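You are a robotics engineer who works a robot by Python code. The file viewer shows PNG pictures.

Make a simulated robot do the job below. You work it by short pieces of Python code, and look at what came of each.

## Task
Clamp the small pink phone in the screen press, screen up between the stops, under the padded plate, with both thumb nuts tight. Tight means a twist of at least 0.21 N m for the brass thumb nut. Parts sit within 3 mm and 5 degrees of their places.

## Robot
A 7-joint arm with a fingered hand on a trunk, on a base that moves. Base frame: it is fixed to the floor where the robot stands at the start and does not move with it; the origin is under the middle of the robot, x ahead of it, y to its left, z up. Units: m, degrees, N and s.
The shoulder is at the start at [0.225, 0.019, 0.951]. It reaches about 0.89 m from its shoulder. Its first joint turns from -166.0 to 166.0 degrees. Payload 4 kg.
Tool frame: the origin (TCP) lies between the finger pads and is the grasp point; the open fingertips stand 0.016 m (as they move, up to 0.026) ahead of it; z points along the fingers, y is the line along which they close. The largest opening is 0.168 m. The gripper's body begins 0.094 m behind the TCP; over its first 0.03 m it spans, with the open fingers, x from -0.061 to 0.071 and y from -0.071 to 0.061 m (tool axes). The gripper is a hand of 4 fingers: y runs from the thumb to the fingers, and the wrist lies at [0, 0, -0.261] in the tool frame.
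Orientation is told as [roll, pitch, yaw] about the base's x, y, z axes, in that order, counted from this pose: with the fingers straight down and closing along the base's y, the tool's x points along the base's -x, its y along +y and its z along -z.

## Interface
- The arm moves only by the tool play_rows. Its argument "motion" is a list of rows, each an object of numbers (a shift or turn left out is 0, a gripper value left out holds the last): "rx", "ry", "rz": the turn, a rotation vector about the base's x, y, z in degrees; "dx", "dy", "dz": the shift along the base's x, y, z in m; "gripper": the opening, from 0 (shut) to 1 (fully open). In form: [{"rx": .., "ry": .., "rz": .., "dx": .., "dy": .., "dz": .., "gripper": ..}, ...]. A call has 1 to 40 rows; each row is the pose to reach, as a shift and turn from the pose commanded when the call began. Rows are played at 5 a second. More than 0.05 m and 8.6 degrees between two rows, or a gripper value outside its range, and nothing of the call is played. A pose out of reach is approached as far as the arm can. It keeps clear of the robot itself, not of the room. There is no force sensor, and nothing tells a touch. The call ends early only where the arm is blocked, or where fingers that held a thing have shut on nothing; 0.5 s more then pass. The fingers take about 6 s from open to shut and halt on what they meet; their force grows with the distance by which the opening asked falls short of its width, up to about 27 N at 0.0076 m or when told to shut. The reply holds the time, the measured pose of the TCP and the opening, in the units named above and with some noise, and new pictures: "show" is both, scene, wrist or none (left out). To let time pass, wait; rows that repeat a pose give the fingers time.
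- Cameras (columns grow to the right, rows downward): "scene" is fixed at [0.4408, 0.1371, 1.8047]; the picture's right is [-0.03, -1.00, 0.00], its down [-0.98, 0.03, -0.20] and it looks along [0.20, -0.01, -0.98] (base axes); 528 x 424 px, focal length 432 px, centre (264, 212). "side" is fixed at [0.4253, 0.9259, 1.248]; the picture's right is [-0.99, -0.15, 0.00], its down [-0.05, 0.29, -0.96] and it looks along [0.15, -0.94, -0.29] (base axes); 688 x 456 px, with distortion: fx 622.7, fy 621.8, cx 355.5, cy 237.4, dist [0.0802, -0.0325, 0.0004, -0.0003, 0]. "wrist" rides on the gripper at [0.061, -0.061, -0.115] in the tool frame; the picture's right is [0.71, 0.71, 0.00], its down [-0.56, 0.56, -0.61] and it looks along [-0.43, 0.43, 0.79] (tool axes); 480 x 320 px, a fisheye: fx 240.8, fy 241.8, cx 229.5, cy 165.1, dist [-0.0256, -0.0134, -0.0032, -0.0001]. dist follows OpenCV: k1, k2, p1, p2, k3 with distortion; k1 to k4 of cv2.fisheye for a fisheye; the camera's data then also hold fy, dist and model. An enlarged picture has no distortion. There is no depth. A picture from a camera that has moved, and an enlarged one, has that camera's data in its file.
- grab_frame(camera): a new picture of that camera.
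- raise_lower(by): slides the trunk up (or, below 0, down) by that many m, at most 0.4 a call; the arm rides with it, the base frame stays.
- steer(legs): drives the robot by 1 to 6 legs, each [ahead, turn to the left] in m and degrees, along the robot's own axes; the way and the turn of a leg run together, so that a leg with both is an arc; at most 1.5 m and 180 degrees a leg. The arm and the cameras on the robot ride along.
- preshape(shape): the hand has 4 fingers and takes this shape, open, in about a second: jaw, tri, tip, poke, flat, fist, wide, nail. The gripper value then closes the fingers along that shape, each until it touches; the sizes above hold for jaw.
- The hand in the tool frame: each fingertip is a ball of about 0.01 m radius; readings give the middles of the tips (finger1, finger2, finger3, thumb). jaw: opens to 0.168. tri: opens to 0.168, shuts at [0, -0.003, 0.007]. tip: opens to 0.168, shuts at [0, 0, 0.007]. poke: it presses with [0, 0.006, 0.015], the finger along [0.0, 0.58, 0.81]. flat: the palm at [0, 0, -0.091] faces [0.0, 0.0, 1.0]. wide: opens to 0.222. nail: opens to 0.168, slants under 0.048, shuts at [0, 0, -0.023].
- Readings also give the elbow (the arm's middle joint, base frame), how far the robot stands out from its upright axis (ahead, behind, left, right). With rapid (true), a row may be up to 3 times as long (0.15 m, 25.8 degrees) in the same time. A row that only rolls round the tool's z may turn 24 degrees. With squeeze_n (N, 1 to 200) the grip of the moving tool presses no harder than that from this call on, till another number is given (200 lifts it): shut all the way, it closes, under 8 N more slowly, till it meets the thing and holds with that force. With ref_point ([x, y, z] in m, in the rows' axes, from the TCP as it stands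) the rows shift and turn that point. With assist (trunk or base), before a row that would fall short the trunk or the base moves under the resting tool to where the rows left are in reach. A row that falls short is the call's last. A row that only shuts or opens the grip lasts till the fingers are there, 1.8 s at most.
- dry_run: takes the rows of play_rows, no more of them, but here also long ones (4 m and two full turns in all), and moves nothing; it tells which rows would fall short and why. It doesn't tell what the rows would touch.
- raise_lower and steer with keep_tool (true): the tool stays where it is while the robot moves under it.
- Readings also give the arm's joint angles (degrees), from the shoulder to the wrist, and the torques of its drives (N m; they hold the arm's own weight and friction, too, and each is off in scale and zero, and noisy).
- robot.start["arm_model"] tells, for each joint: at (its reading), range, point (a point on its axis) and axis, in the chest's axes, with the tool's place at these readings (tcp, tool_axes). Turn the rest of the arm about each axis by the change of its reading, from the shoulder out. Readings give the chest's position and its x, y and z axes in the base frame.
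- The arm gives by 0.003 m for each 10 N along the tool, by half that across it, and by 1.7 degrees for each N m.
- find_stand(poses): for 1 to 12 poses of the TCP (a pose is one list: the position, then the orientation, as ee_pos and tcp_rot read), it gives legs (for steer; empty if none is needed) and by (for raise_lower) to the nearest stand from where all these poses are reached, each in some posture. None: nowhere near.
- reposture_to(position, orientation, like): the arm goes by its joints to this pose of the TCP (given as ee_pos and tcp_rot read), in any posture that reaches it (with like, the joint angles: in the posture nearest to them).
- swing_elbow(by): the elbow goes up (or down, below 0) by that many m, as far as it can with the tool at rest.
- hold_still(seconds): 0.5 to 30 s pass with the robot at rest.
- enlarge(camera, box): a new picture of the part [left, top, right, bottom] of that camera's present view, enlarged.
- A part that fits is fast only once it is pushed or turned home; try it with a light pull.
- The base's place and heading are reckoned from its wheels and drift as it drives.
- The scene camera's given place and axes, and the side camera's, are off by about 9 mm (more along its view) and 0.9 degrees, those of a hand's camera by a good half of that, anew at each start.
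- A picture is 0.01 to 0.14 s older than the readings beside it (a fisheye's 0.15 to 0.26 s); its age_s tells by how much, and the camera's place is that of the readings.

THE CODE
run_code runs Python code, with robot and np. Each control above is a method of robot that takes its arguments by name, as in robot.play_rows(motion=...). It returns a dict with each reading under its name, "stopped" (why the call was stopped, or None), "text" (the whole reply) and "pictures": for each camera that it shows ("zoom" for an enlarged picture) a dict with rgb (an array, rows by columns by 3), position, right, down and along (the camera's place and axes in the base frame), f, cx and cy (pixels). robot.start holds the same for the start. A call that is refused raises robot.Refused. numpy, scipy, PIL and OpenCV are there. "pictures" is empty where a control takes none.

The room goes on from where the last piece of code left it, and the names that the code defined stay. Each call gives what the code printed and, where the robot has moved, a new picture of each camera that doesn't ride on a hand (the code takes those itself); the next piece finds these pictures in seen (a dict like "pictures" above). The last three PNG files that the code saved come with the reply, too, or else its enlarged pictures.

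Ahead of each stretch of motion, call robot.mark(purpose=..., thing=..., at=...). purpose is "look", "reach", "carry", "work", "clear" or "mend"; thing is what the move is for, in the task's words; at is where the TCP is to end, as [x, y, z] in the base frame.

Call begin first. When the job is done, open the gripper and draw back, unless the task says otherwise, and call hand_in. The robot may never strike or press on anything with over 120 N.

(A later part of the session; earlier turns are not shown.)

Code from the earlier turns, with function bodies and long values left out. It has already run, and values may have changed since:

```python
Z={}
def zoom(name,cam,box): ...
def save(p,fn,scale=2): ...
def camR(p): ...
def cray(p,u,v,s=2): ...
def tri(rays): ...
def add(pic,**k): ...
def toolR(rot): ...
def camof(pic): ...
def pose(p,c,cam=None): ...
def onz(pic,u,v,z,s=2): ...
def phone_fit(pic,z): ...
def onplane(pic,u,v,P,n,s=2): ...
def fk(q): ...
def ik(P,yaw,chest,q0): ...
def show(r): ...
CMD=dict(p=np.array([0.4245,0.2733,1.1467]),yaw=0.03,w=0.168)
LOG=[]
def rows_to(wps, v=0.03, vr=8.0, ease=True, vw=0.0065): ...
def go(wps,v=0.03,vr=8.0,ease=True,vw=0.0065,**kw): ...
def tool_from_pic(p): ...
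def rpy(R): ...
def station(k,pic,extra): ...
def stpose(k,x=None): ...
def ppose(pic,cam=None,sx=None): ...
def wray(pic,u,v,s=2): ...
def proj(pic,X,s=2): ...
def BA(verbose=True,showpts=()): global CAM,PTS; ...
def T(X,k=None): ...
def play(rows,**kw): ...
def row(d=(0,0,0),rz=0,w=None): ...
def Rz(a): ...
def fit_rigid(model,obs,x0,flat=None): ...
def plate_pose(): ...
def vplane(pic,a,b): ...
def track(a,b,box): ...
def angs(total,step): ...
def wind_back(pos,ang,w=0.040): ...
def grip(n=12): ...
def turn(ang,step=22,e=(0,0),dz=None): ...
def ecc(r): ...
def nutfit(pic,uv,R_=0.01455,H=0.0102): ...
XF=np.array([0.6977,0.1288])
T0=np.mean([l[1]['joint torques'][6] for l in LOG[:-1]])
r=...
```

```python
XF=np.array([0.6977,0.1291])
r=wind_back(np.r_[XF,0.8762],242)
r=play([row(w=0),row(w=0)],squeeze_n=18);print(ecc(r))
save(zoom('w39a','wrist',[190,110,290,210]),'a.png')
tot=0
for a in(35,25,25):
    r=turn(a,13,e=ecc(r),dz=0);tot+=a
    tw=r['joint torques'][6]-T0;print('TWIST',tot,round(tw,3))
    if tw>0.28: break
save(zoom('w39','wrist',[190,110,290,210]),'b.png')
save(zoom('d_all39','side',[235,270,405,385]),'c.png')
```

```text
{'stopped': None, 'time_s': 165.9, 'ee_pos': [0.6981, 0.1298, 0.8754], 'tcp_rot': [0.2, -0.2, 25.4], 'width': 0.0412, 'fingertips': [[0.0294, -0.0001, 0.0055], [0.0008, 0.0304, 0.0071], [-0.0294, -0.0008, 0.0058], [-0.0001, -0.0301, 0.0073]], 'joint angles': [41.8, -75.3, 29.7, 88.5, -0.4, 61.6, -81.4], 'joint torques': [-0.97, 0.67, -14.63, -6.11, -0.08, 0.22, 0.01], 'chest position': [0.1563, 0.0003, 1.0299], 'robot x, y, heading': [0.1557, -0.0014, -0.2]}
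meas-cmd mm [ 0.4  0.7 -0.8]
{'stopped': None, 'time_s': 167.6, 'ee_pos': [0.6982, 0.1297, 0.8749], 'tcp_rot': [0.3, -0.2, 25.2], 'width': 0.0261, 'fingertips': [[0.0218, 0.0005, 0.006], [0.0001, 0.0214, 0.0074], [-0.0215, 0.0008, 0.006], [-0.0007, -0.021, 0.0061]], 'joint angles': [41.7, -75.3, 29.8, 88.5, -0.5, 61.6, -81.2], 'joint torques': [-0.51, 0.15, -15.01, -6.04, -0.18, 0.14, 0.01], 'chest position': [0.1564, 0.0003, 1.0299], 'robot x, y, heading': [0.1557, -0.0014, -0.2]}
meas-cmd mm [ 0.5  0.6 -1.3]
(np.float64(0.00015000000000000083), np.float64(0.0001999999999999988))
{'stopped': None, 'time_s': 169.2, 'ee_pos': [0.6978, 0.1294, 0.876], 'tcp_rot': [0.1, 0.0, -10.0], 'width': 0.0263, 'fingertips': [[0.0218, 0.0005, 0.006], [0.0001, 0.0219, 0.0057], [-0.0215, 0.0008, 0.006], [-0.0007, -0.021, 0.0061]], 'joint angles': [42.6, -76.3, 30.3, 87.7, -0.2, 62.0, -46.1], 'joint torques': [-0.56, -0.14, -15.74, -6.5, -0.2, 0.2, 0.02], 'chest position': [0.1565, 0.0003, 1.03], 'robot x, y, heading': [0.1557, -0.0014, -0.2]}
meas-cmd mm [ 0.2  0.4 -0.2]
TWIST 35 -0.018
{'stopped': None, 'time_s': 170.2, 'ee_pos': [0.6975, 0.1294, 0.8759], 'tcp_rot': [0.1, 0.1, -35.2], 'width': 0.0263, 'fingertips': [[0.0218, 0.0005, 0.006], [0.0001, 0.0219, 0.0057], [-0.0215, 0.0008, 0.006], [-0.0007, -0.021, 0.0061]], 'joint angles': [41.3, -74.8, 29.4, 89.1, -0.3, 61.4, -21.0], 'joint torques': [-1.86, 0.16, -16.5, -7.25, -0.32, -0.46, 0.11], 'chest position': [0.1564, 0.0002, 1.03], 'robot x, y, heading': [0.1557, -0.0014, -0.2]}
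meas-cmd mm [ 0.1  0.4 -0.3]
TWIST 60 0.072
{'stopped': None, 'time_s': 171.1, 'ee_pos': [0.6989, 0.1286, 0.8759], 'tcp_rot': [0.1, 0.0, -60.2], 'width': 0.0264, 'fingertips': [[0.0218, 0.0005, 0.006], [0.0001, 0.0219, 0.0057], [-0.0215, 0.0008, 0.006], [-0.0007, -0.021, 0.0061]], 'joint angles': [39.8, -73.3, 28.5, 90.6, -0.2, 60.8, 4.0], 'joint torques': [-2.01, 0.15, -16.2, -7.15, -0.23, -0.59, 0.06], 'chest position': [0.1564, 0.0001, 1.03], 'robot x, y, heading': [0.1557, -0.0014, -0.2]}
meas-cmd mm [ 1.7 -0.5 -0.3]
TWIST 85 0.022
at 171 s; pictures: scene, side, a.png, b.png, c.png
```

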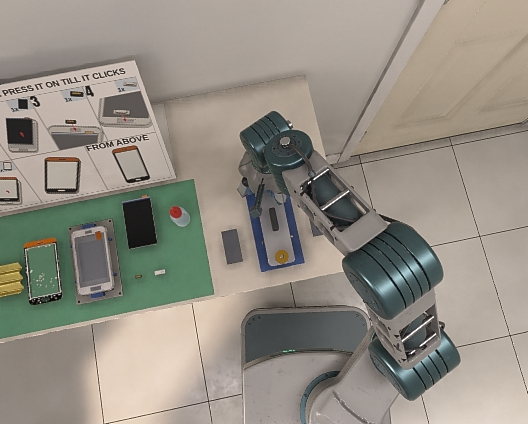

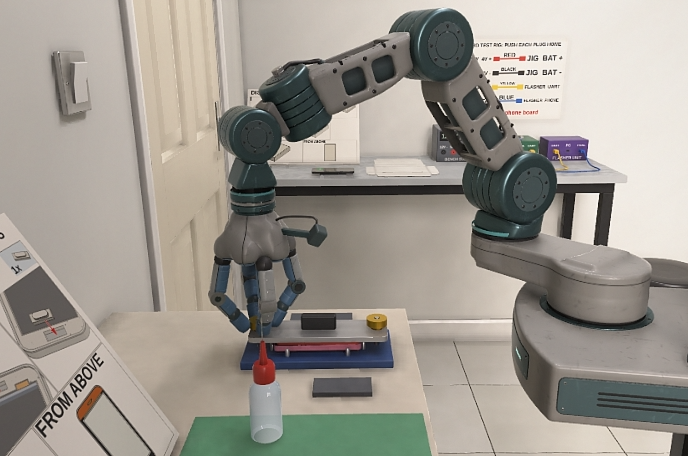

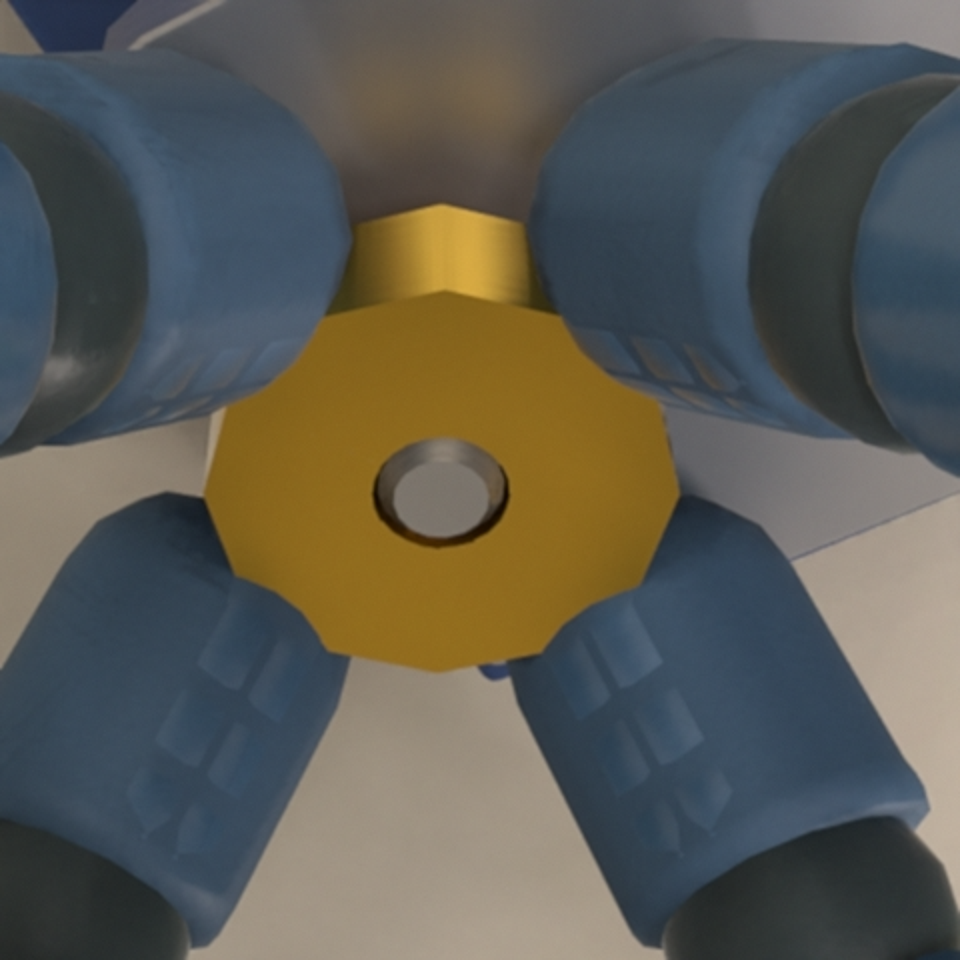

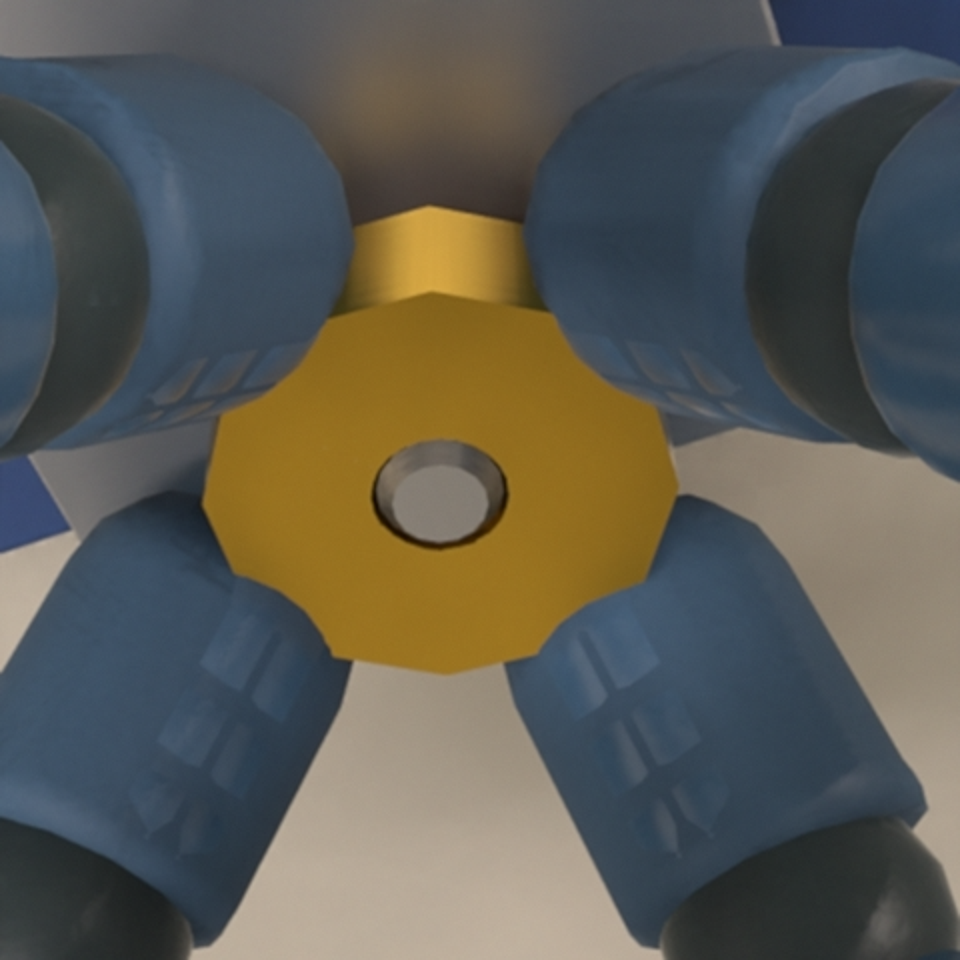

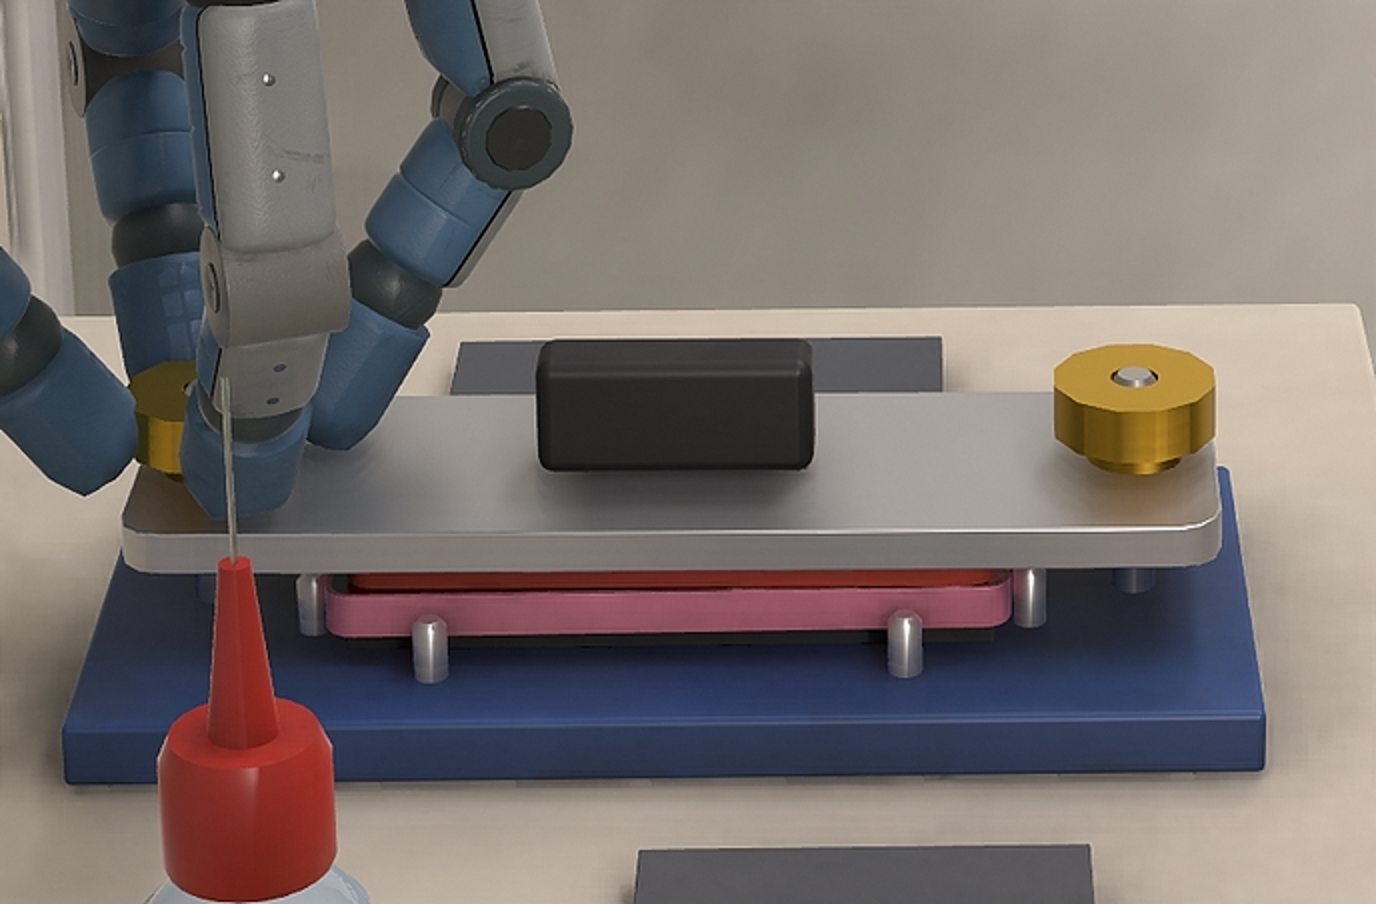

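```python
tw=0
while r['joint angles'][6]<145:
    a=20 if tw<0.08 else 10
    r=turn(a,13,e=ecc(r),dz=0);tot+=a
    tw=r['joint torques'][6]-T0;print('TWIST',tot,round(tw,3))
    if tw>0.2: break
save(zoom('w40','wrist',[190,110,290,210]),'b.png')
save(zoom('d_all40','side',[235,270,405,385]),'c.png')
```

```text
{'stopped': None, 'time_s': 172.0, 'ee_pos': [0.6986, 0.1288, 0.8759], 'tcp_rot': [0.0, -0.1, -80.3], 'width': 0.0263, 'fingertips': [[0.0218, 0.0005, 0.006], [0.0001, 0.0219, 0.0057], [-0.0215, 0.0008, 0.006], [-0.0007, -0.021, 0.0061]], 'joint angles': [41.3, -75.1, 29.5, 89.2, 0.1, 61.3, 24.0], 'joint torques': [-1.06, -0.64, -16.6, -7.48, -0.3, -0.54, 0.08], 'chest position': [0.1567, -0.0003, 1.0314], 'robot x, y, heading': [0.1557, -0.0014, -0.2]}
meas-cmd mm [ 1.5 -0.4 -0.3]
TWIST 105 0.042
{'stopped': None, 'time_s': 173.1, 'ee_pos': [0.6984, 0.1289, 0.876], 'tcp_rot': [0.0, -0.1, -99.7], 'width': 0.0257, 'fingertips': [[0.0218, 0.0005, 0.006], [0.0001, 0.0219, 0.0057], [-0.0215, 0.0008, 0.006], [-0.0007, -0.021, 0.0061]], 'joint angles': [40.2, -73.9, 28.8, 90.3, 0.2, 61.0, 43.4], 'joint torques': [-1.31, 0.67, -16.84, -8.4, -0.01, -0.18, 0.08], 'chest position': [0.1567, -0.0001, 1.0313], 'robot x, y, heading': [0.1557, -0.0014, -0.1]}
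meas-cmd mm [ 1.3 -0.5 -0.2]
TWIST 125 0.042
{'stopped': None, 'time_s': 174.2, 'ee_pos': [0.697, 0.1296, 0.8758], 'tcp_rot': [-0.2, -0.5, -120.1], 'width': 0.0256, 'fingertips': [[0.0218, 0.0005, 0.006], [0.0001, 0.0219, 0.0057], [-0.0215, 0.0008, 0.006], [-0.0007, -0.021, 0.0061]], 'joint angles': [38.5, -72.1, 28.4, 90.9, 0.1, 61.2, 63.6], 'joint torques': [-1.4, 0.17, -17.38, -8.84, 0.02, -1.02, 0.05], 'chest position': [0.1566, -0.0002, 1.0314], 'robot x, y, heading': [0.1557, -0.0014, -0.2]}
meas-cmd mm [-0.1  0.  -0.4]
TWIST 145 0.012
{'stopped': None, 'time_s': 175.3, 'ee_pos': [0.6969, 0.1299, 0.8759], 'tcp_rot': [0.2, -0.3, -139.9], 'width': 0.0256, 'fingertips': [[0.0218, 0.0005, 0.006], [0.0001, 0.0219, 0.0057], [-0.0215, 0.0008, 0.006], [-0.0007, -0.021, 0.0061]], 'joint angles': [37.4, -71.0, 27.4, 92.4, 0.4, 60.4, 83.4], 'joint torques': [-0.68, 0.15, -17.08, -8.15, -0.06, -0.39, 0.05], 'chest position': [0.1568, -0.0001, 1.0313], 'robot x, y, heading': [0.1557, -0.0014, -0.1]}
meas-cmd mm [-0.2  0.2 -0.3]
TWIST 165 0.012
{'stopped': None, 'time_s': 176.4, 'ee_pos': [0.6971, 0.1301, 0.8759], 'tcp_rot': [0.1, -0.1, -160.0], 'width': 0.0257, 'fingertips': [[0.0218, 0.0005, 0.006], [0.0001, 0.0219, 0.0057], [-0.0215, 0.0008, 0.006], [-0.0007, -0.021, 0.0061]], 'joint angles': [38.1, -71.7, 27.9, 91.7, 0.3, 60.6, 103.5], 'joint torques': [-0.54, 0.69, -17.38, -8.07, -0.02, -0.43, 0.03], 'chest position': [0.1568, -0.0, 1.0313], 'robot x, y, heading': [0.1557, -0.0014, -0.2]}
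meas-cmd mm [-0.1  0.3 -0.3]
TWIST 185 -0.008
{'stopped': None, 'time_s': 178.2, 'ee_pos': [0.6974, 0.1298, 0.8743], 'tcp_rot': [-0.1, -0.3, -179.7], 'width': 0.0256, 'fingertips': [[0.0218, 0.0005, 0.006], [0.0001, 0.0219, 0.0057], [-0.0215, 0.0008, 0.006], [-0.0007, -0.021, 0.0061]], 'joint angles': [36.8, -70.0, 27.1, 92.8, -0.2, 60.2, 123.2], 'joint torques': [-0.2, 0.62, -17.86, -8.47, -0.01, -0.36, 0.11], 'chest position': [0.1569, -0.0, 1.0313], 'robot x, y, heading': [0.1557, -0.0014, -0.2]}
meas-cmd mm [ 0.  -0.1 -1.9]
TWIST 205 0.072
{'stopped': None, 'time_s': 179.3, 'ee_pos': [0.6977, 0.1299, 0.8743], 'tcp_rot': [0.0, 0.0, 160.1], 'width': 0.0256, 'fingertips': [[0.0218, 0.0005, 0.006], [0.0001, 0.0219, 0.0057], [-0.0215, 0.0008, 0.006], [-0.0005, -0.0198, 0.0058]], 'joint angles': [35.3, -68.6, 26.2, 94.3, 0.3, 59.5, 142.9], 'joint torques': [-0.24, 0.97, -17.9, -9.17, 0.35, -0.33, 0.07], 'chest position': [0.1569, 0.0001, 1.0313], 'robot x, y, heading': [0.1557, -0.0014, -0.2]}
meas-cmd mm [ 0.2 -0.  -1.9]
TWIST 225 0.032
{'stopped': None, 'time_s': 180.4, 'ee_pos': [0.6992, 0.1303, 0.8752], 'tcp_rot': [0.1, -0.4, 140.4], 'width': 0.0257, 'fingertips': [[0.0207, 0.0003, 0.0056], [0.0001, 0.0219, 0.0057], [-0.0215, 0.0008, 0.006], [-0.0005, -0.0198, 0.0058]], 'joint angles': [35.1, -67.8, 26.2, 94.0, -0.6, 59.9, 162.8], 'joint torques': [0.87, 1.4, -17.11, -7.89, 0.51, -0.19, 0.1], 'chest position': [0.1568, 0.0002, 1.0303], 'robot x, y, heading': [0.1557, -0.0014, -0.1]}
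meas-cmd mm [ 1.3  0.5 -1. ]
TWIST 245 0.062
at 180 s; pictures: scene, side, b.png, c.png
```

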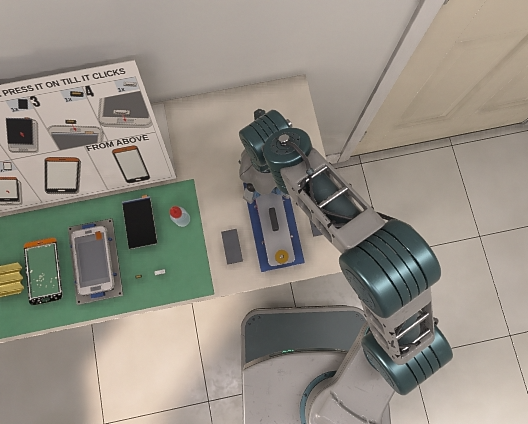

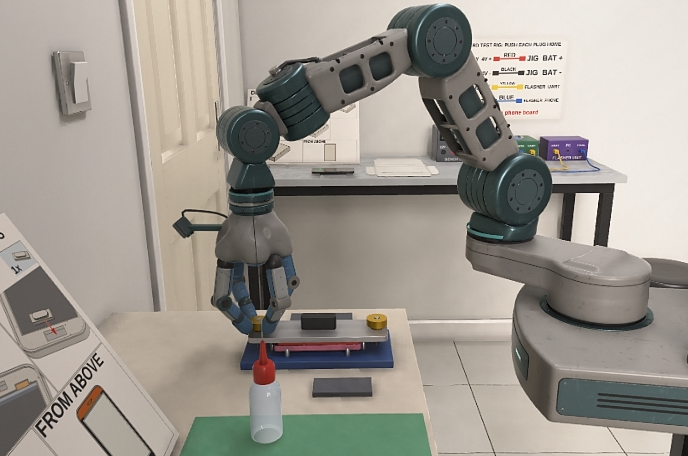

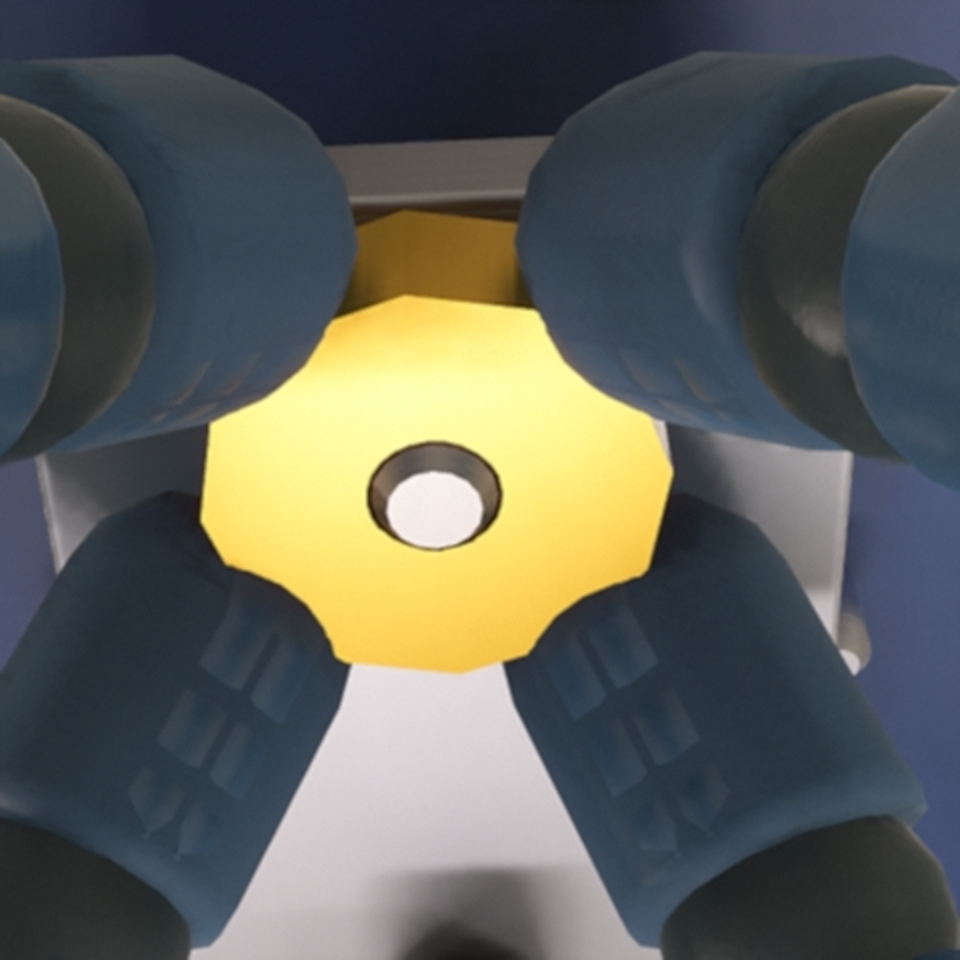

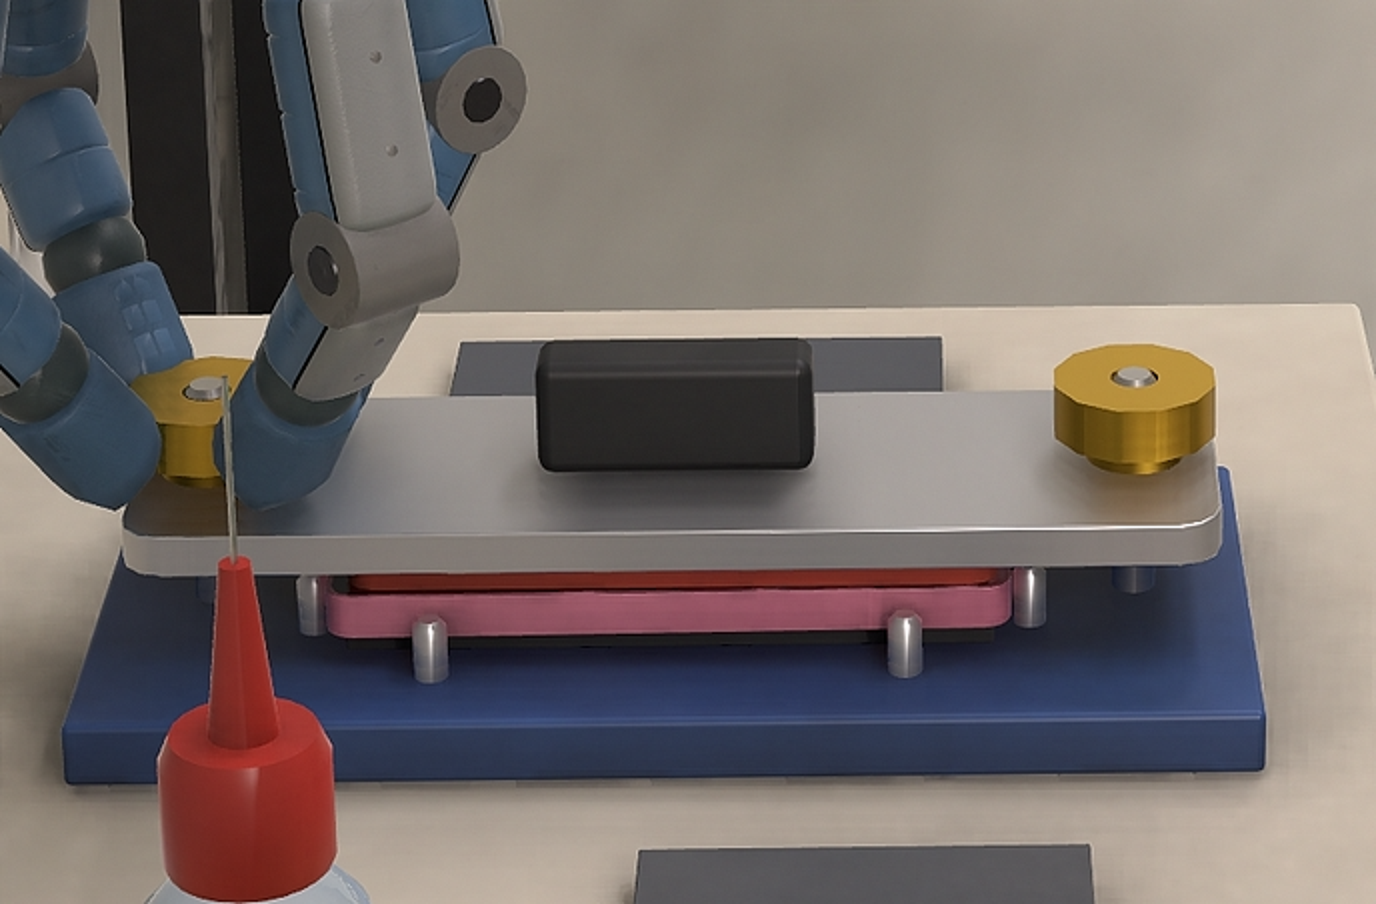

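```python
def edge_y(pic,x0,x1,y0,y1):
    g=Z[pic]['rgb'][y0//2:y1//2,x0//2:x1//2].astype(float).mean(1);d=np.linalg.norm(np.diff(g,axis=0),axis=1);i=d.argmax();s=slice(max(i-1,0),i+2)
    return (np.arange(len(d))[s]*d[s]).sum()/d[s].sum()*2+y0
def levels(pic): return np.array([edge_y(pic,150,190,560,590),edge_y(pic,1070,1105,550,580),edge_y(pic,360,400,626,650),edge_y(pic,940,985,616,640)])/5.2
L0=levels('d_all28')
for k in['d_hand15','d_all38','d_all39','d_all40']: print(k,(levels(k)-L0).round(2))
r=wind_back(np.r_[XF,0.8758],306)
r=play([row(w=0),row(w=0)],squeeze_n=18);print(ecc(r))
save(zoom('w41a','wrist',[190,110,290,210]),'a.png')
tot=0;tw=0
for i in range(4):
    a=25 if tw<0.12 else 12
    r=turn(a,13,e=ecc(r));tot+=a
    tw=r['joint torques'][6]-T0;print('TWIST',tot,round(tw,3))
    if tw>0.22: break
save(zoom('w41','wrist',[190,110,290,210]),'b.png')
save(zoom('d_all41','side',[235,270,405,385]),'c.png');print((levels('d_all41')-L0).round(2))
```

```text
d_hand15 [ 0.2  -0.37  0.02  0.01]
d_all38 [ 0.14 -0.16  0.25  0.01]
d_all39 [ 0.01  0.13 -0.01 -0.01]
d_all40 [ 0.54 -0.2   0.3   0.03]
{'stopped': None, 'time_s': 185.3, 'ee_pos': [0.6994, 0.13, 0.8754], 'tcp_rot': [0.1, -0.1, 86.2], 'width': 0.0412, 'fingertips': [[0.0293, -0.0001, 0.0067], [0.0008, 0.0287, 0.0068], [-0.0288, 0.0004, 0.0064], [0.0006, -0.0289, 0.0053]], 'joint angles': [44.7, -78.6, 31.8, 85.2, -0.4, 63.0, -141.9], 'joint torques': [-0.46, 0.56, -15.18, -5.79, -0.04, 0.09, 0.09], 'chest position': [0.156, 0.0, 1.0314], 'robot x, y, heading': [0.1557, -0.0014, -0.2]}
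meas-cmd mm [ 1.7  0.9 -0.4]
{'stopped': None, 'time_s': 187.0, 'ee_pos': [0.6974, 0.1298, 0.8758], 'tcp_rot': [0.2, 0.0, 86.1], 'width': 0.0253, 'fingertips': [[0.0195, 0.0011, 0.0058], [0.0004, 0.0214, 0.0055], [-0.0201, -0.0005, 0.0058], [0.0002, -0.0197, 0.0058]], 'joint angles': [44.7, -78.5, 31.9, 85.2, -0.4, 63.1, -141.8], 'joint torques': [-0.72, 0.38, -15.97, -6.91, 0.04, -0.27, -0.01], 'chest position': [0.1559, 0.0, 1.0314], 'robot x, y, heading': [0.1557, -0.0014, -0.2]}
meas-cmd mm [-0.3  0.7  0. ]
(np.float64(-0.0002999999999999999), np.float64(0.0008500000000000001))
{'stopped': None, 'time_s': 188.1, 'ee_pos': [0.6971, 0.1296, 0.8758], 'tcp_rot': [0.1, 0.0, 61.1], 'width': 0.0249, 'fingertips': [[0.0195, 0.0011, 0.0058], [0.0004, 0.0214, 0.0055], [-0.0201, -0.0005, 0.0058], [0.0002, -0.0197, 0.0058]], 'joint angles': [43.6, -77.5, 30.9, 86.7, -0.1, 62.4, -117.1], 'joint torques': [-1.0, 0.32, -14.68, -5.71, -0.14, 0.45, 0.16], 'chest position': [0.1562, 0.0, 1.0314], 'robot x, y, heading': [0.1557, -0.0014, -0.2]}
meas-cmd mm [-0.4  0.8  0.1]
TWIST 25 0.122
{'stopped': None, 'time_s': 189.0, 'ee_pos': [0.697, 0.1296, 0.8758], 'tcp_rot': [0.1, 0.0, 49.6], 'width': 0.0248, 'fingertips': [[0.0195, 0.0011, 0.0058], [-0.0002, 0.0197, 0.0063], [-0.0214, 0.0002, 0.0066], [0.0002, -0.0197, 0.0058]], 'joint angles': [43.0, -76.8, 30.6, 87.3, 0.0, 62.1, -105.5], 'joint torques': [-0.14, -0.16, -14.82, -5.32, 0.14, 0.27, 0.32], 'chest position': [0.156, -0.0001, 1.0314], 'robot x, y, heading': [0.1557, -0.0014, -0.2]}
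meas-cmd mm [-0.3  0.9  0.1]
TWIST 37 0.282
[ 0.52 -0.3   0.34  0.03]
at 189 s; pictures: scene, side, a.png, b.png, c.png
```

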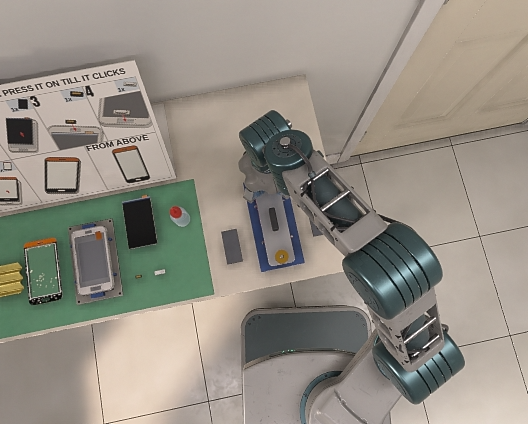

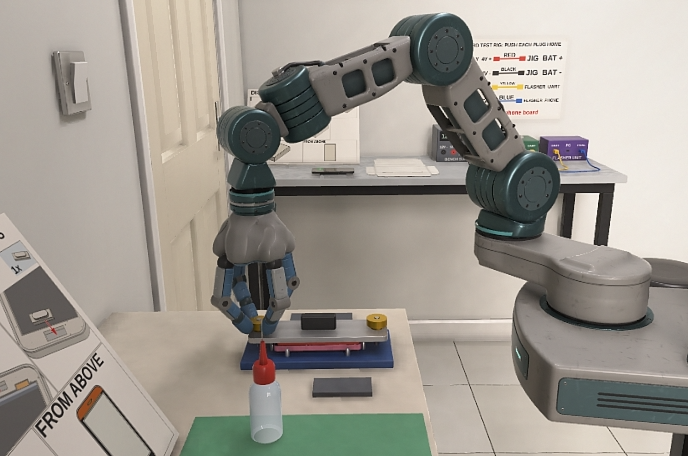

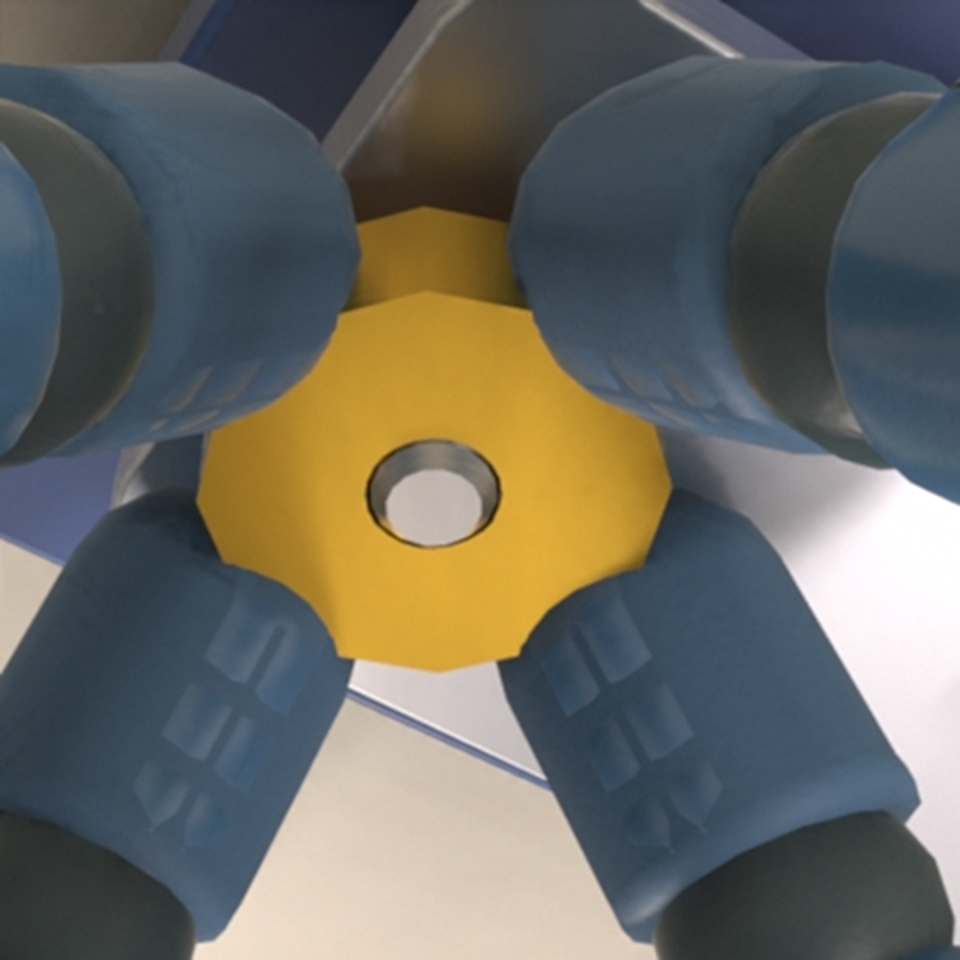

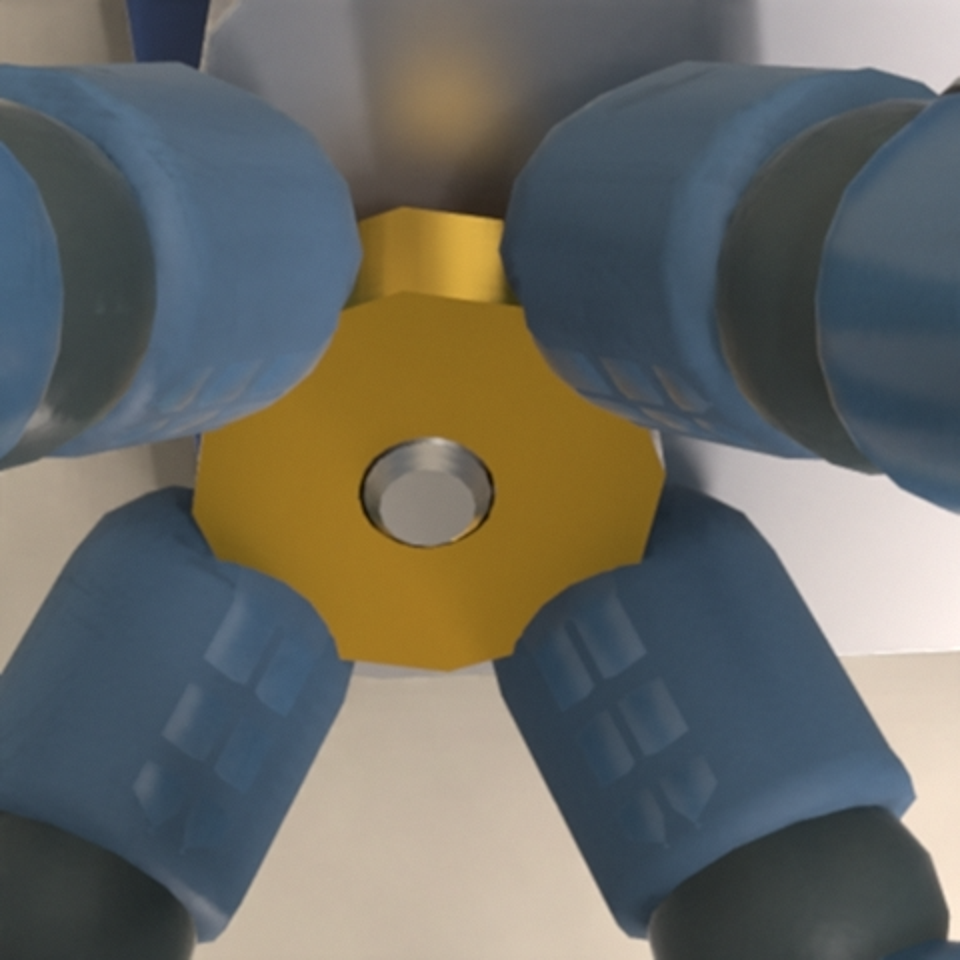

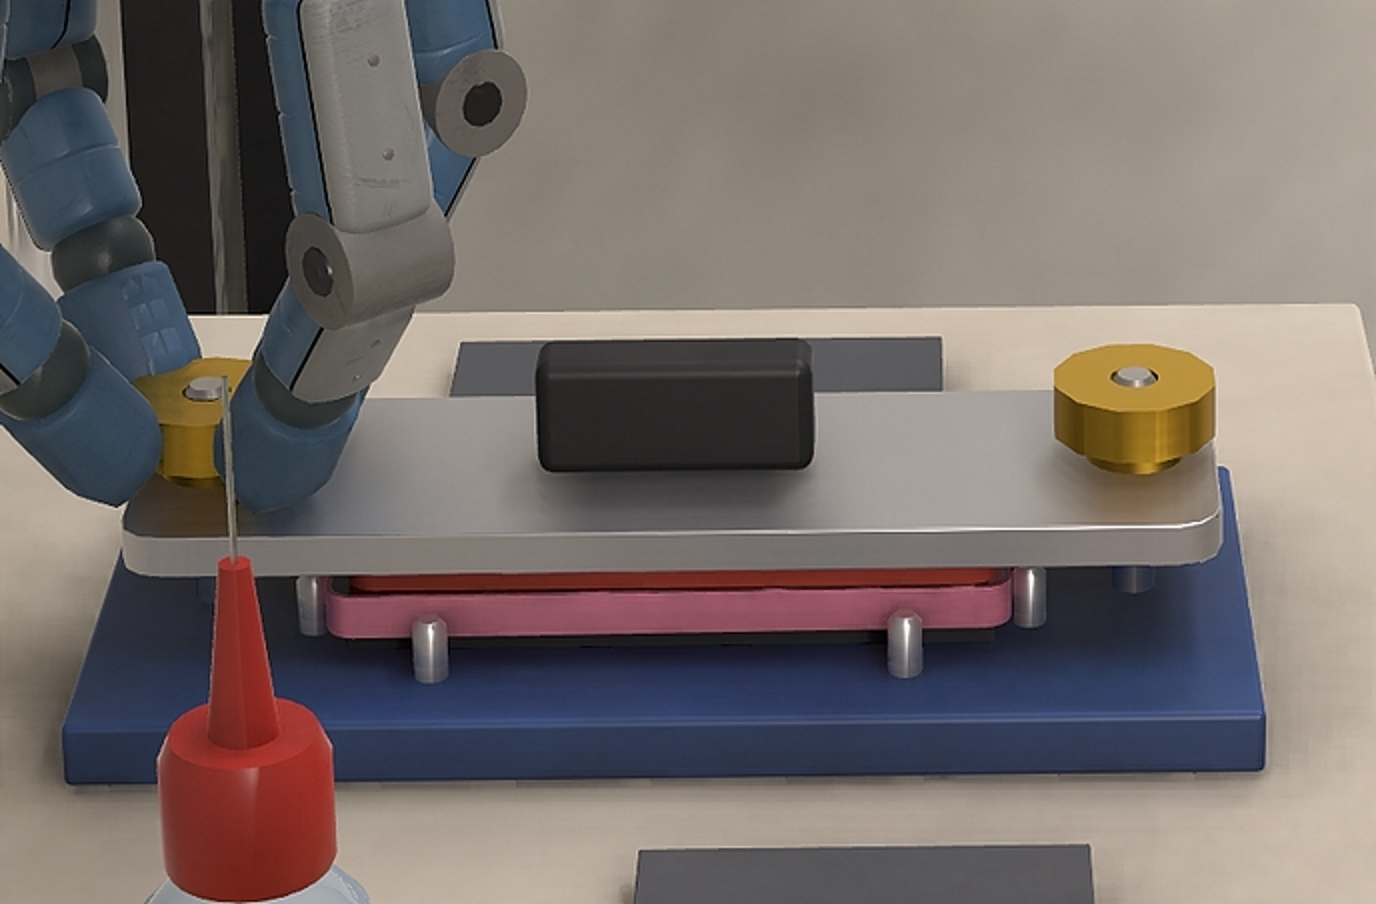

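```python
r=turn(5,13,e=ecc(r),dz=0);print('TWIST',r['joint torques'][6]-T0)
save(zoom('w42','wrist',[190,110,290,210]),'b.png');save(zoom('d_hand42','side',[203,275,317,350]),'c.png')
save(zoom('s_42','scene',[240,220,328,290]),'a.png');print(CMD)
```

```text
{'stopped': None, 'time_s': 189.9, 'ee_pos': [0.697, 0.1296, 0.8758], 'tcp_rot': [0.0, 0.0, 44.6], 'width': 0.0247, 'fingertips': [[0.0195, 0.0011, 0.0058], [-0.0004, 0.0209, 0.0063], [-0.0195, 0.0001, 0.0057], [0.0002, -0.0197, 0.0058]], 'joint angles': [42.7, -76.6, 30.4, 87.6, 0.0, 62.0, -100.8], 'joint torques': [0.04, 0.24, -14.75, -5.44, 0.26, 0.15, 0.38], 'chest position': [0.1559, -0.0001, 1.0315], 'robot x, y, heading': [0.1557, -0.0014, -0.2]}
meas-cmd mm [-0.3  0.9  0.1]
TWIST 0.3425
{'p': array([0.6973, 0.1287, 0.8757]), 'yaw': np.float64(44.0), 'w': 0.0}
at 190 s; pictures: scene, side, b.png, c.png, a.png
```

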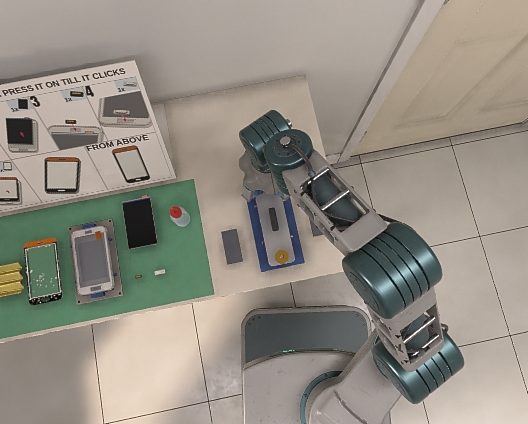

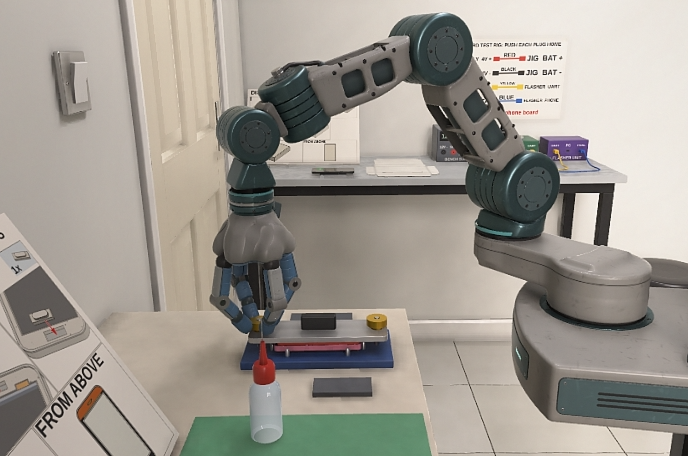

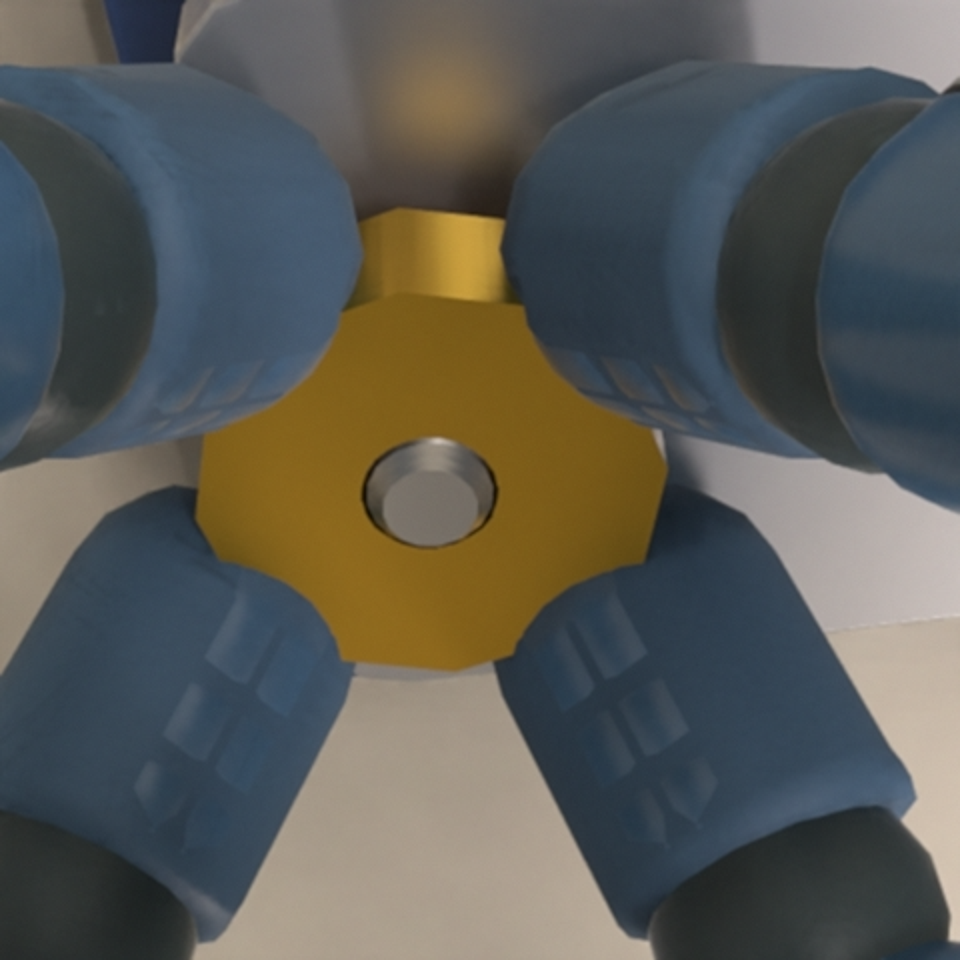

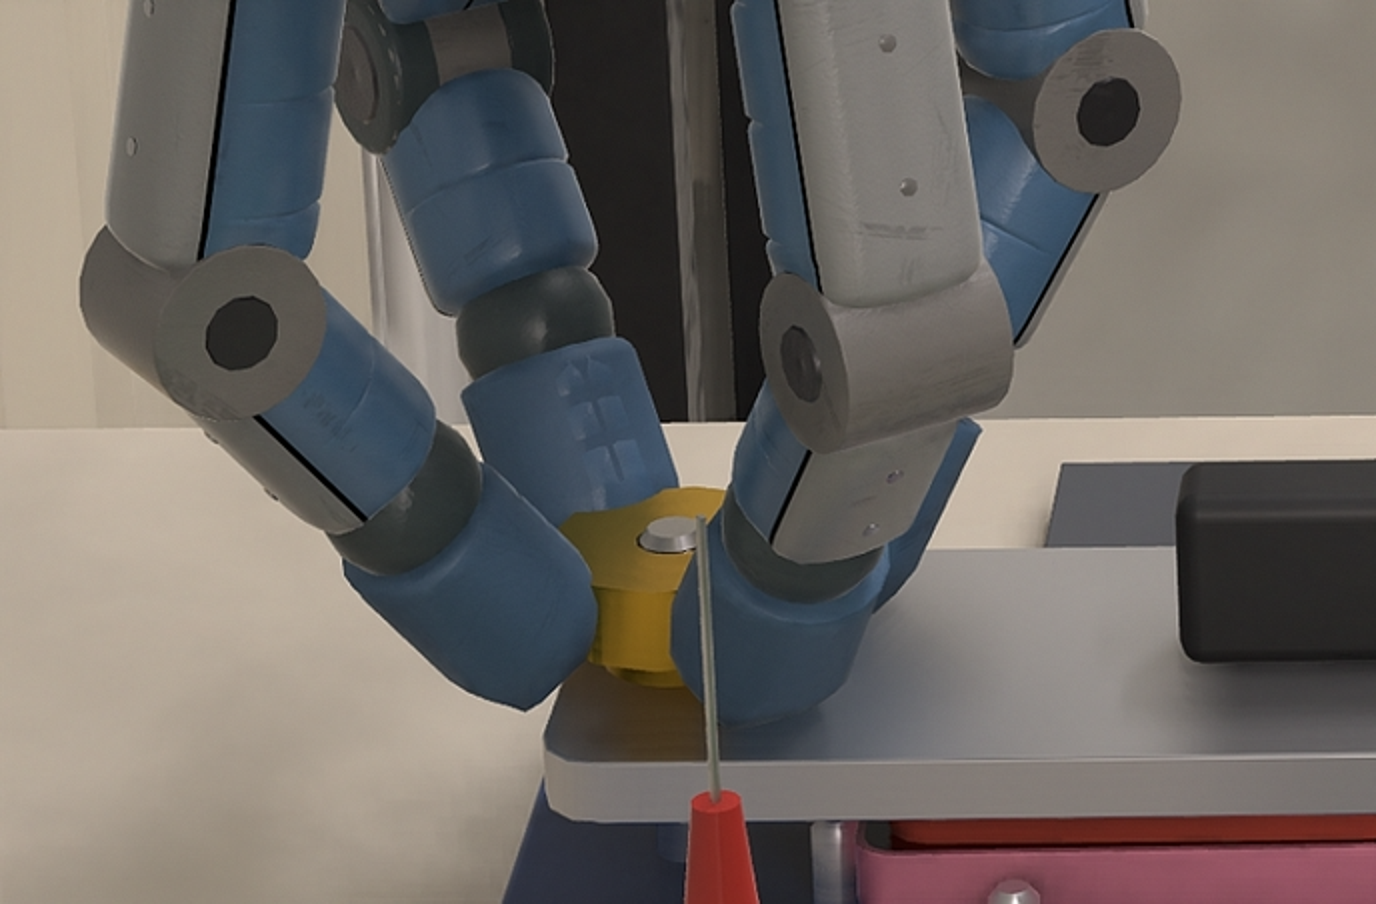

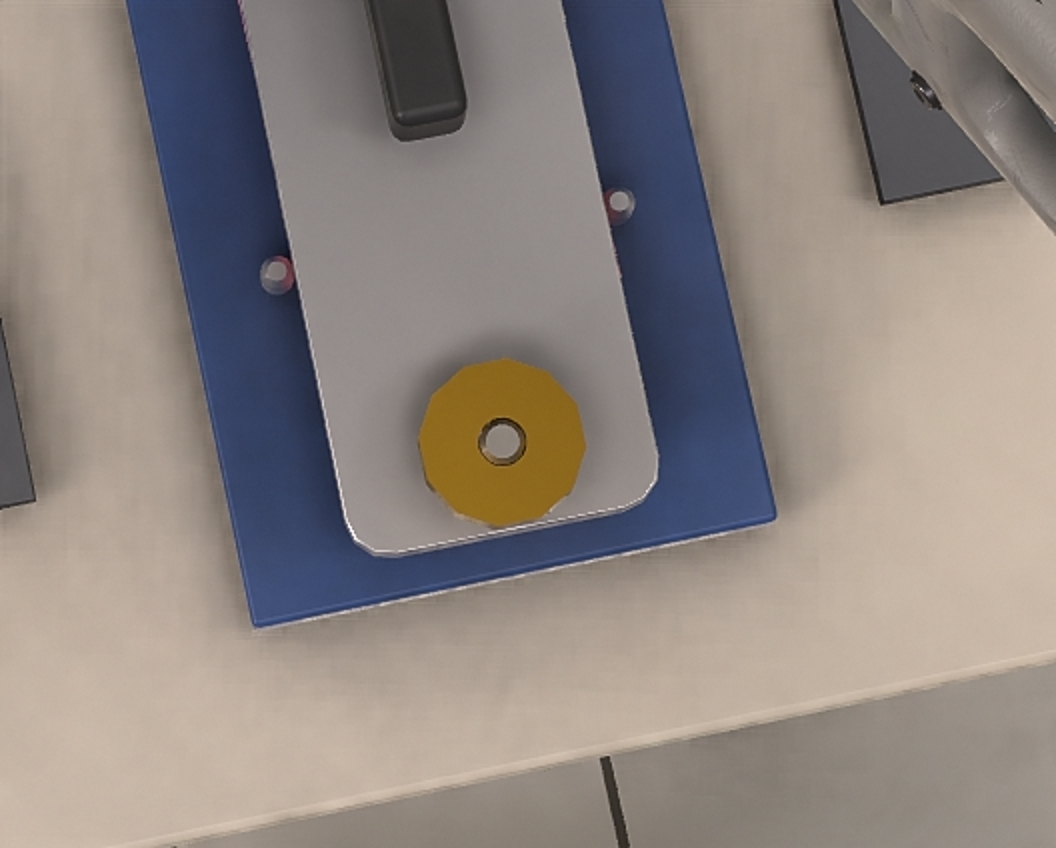

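```python
p=CMD['p'].copy()
robot.mark(purpose='clear',thing='brass thumb nut',at=list(p+[0,0,0.025]))
r=play([row(w=0.042)],squeeze_n=200)
g=np.array([0.5317,0.1011,0.8768])
robot.mark(purpose='reach',thing='brass thumb nut',at=list(g))
d=g-p;d[2]=0
r=go([(p+[0,0,0.02],None,None),(p+0.12*d+[0,0,0.034],50,None),(p+0.88*d+[0,0,0.034],94,None),(g+[0,0,0.02],99.5,None),(g,99.5,None)],v=0.016)
zoom('d_far43','side',[203,275,317,350])
r=play([row(w=0),row(w=0)],squeeze_n=18);print(ecc(r))
save(zoom('w43a','wrist',[190,110,290,210]),'a.png')
assert 0.022<r['width']<0.031
robot.mark(purpose='work',thing='brass thumb nut',at=list(g))
r=turn(15,10,e=ecc(r));tot=15;print('TWIST',r['joint torques'][6]-T0)
save(zoom('w43','wrist',[190,110,290,210]),'b.png')
save(zoom('d_all43','side',[235,270,405,385]),'c.png')
```

```text
{'stopped': None, 'time_s': 191.2, 'ee_pos': [0.697, 0.1295, 0.876], 'tcp_rot': [-0.1, -0.1, 44.1], 'width': 0.0437, 'fingertips': [[0.0319, -0.0004, 0.0058], [-0.0006, 0.0322, 0.0061], [-0.0312, -0.0002, 0.0063], [0.0, -0.0307, 0.0073]], 'joint angles': [42.8, -76.7, 30.3, 87.7, 0.2, 61.9, -100.2], 'joint torques': [-0.39, 0.59, -14.54, -5.74, 0.01, 0.06, 0.01], 'chest position': [0.1559, 0.0, 1.0314], 'robot x, y, heading': [0.1557, -0.0014, -0.2]}
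meas-cmd mm [-0.3  0.8  0.3]
{'stopped': None, 'time_s': 194.8, 'ee_pos': [0.5327, 0.1002, 0.8757], 'tcp_rot': [-0.1, 0.0, 99.4], 'width': 0.0427, 'fingertips': [[0.0308, -0.0003, 0.0068], [-0.0001, 0.0315, 0.0064], [-0.0312, -0.0002, 0.0063], [0.0, -0.0307, 0.0073]], 'joint angles': [57.6, -104.4, 10.1, 117.4, 0.2, 52.4, -142.7], 'joint torques': [-0.18, 0.72, -10.65, -5.13, -0.09, 0.08, 0.07], 'chest position': [0.1562, 0.0001, 1.0317], 'robot x, y, heading': [0.1557, -0.0014, -0.2]}
meas-cmd mm [ 1.  -0.9 -1.1]
{'stopped': None, 'time_s': 196.6, 'ee_pos': [0.5326, 0.1001, 0.8755], 'tcp_rot': [-0.1, 0.0, 99.4], 'width': 0.0245, 'fingertips': [[0.0206, 0.0005, 0.0056], [0.0, 0.0215, 0.0062], [-0.0215, -0.0002, 0.0063], [0.0003, -0.0201, 0.006]], 'joint angles': [57.6, -104.3, 10.0, 117.5, 0.2, 52.3, -142.8], 'joint torques': [-0.31, 0.33, -10.41, -5.36, -0.07, 0.35, 0.09], 'chest position': [0.1561, 0.0, 1.0316], 'robot x, y, heading': [0.1557, -0.0014, -0.2]}
meas-cmd mm [ 0.9 -1.  -1.3]
(np.float64(-0.000449999999999999), np.float64(0.0006999999999999992))
{'stopped': None, 'time_s': 197.7, 'ee_pos': [0.5325, 0.1001, 0.8756], 'tcp_rot': [-0.1, 0.0, 84.6], 'width': 0.0243, 'fingertips': [[0.0206, 0.0005, 0.0056], [0.0, 0.0215, 0.0062], [-0.0215, -0.0002, 0.0063], [0.0003, -0.0201, 0.006]], 'joint angles': [57.6, -104.3, 10.2, 117.3, 0.2, 52.4, -128.0], 'joint torques': [-0.5, 0.41, -10.69, -5.61, 0.09, 0.01, 0.03], 'chest position': [0.1559, -0.0001, 1.0317], 'robot x, y, heading': [0.1557, -0.0014, -0.2]}
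meas-cmd mm [ 0.9 -0.8 -1.1]
TWIST -0.007500000000000007
at 198 s; pictures: scene, side, a.png, b.png, c.png
```

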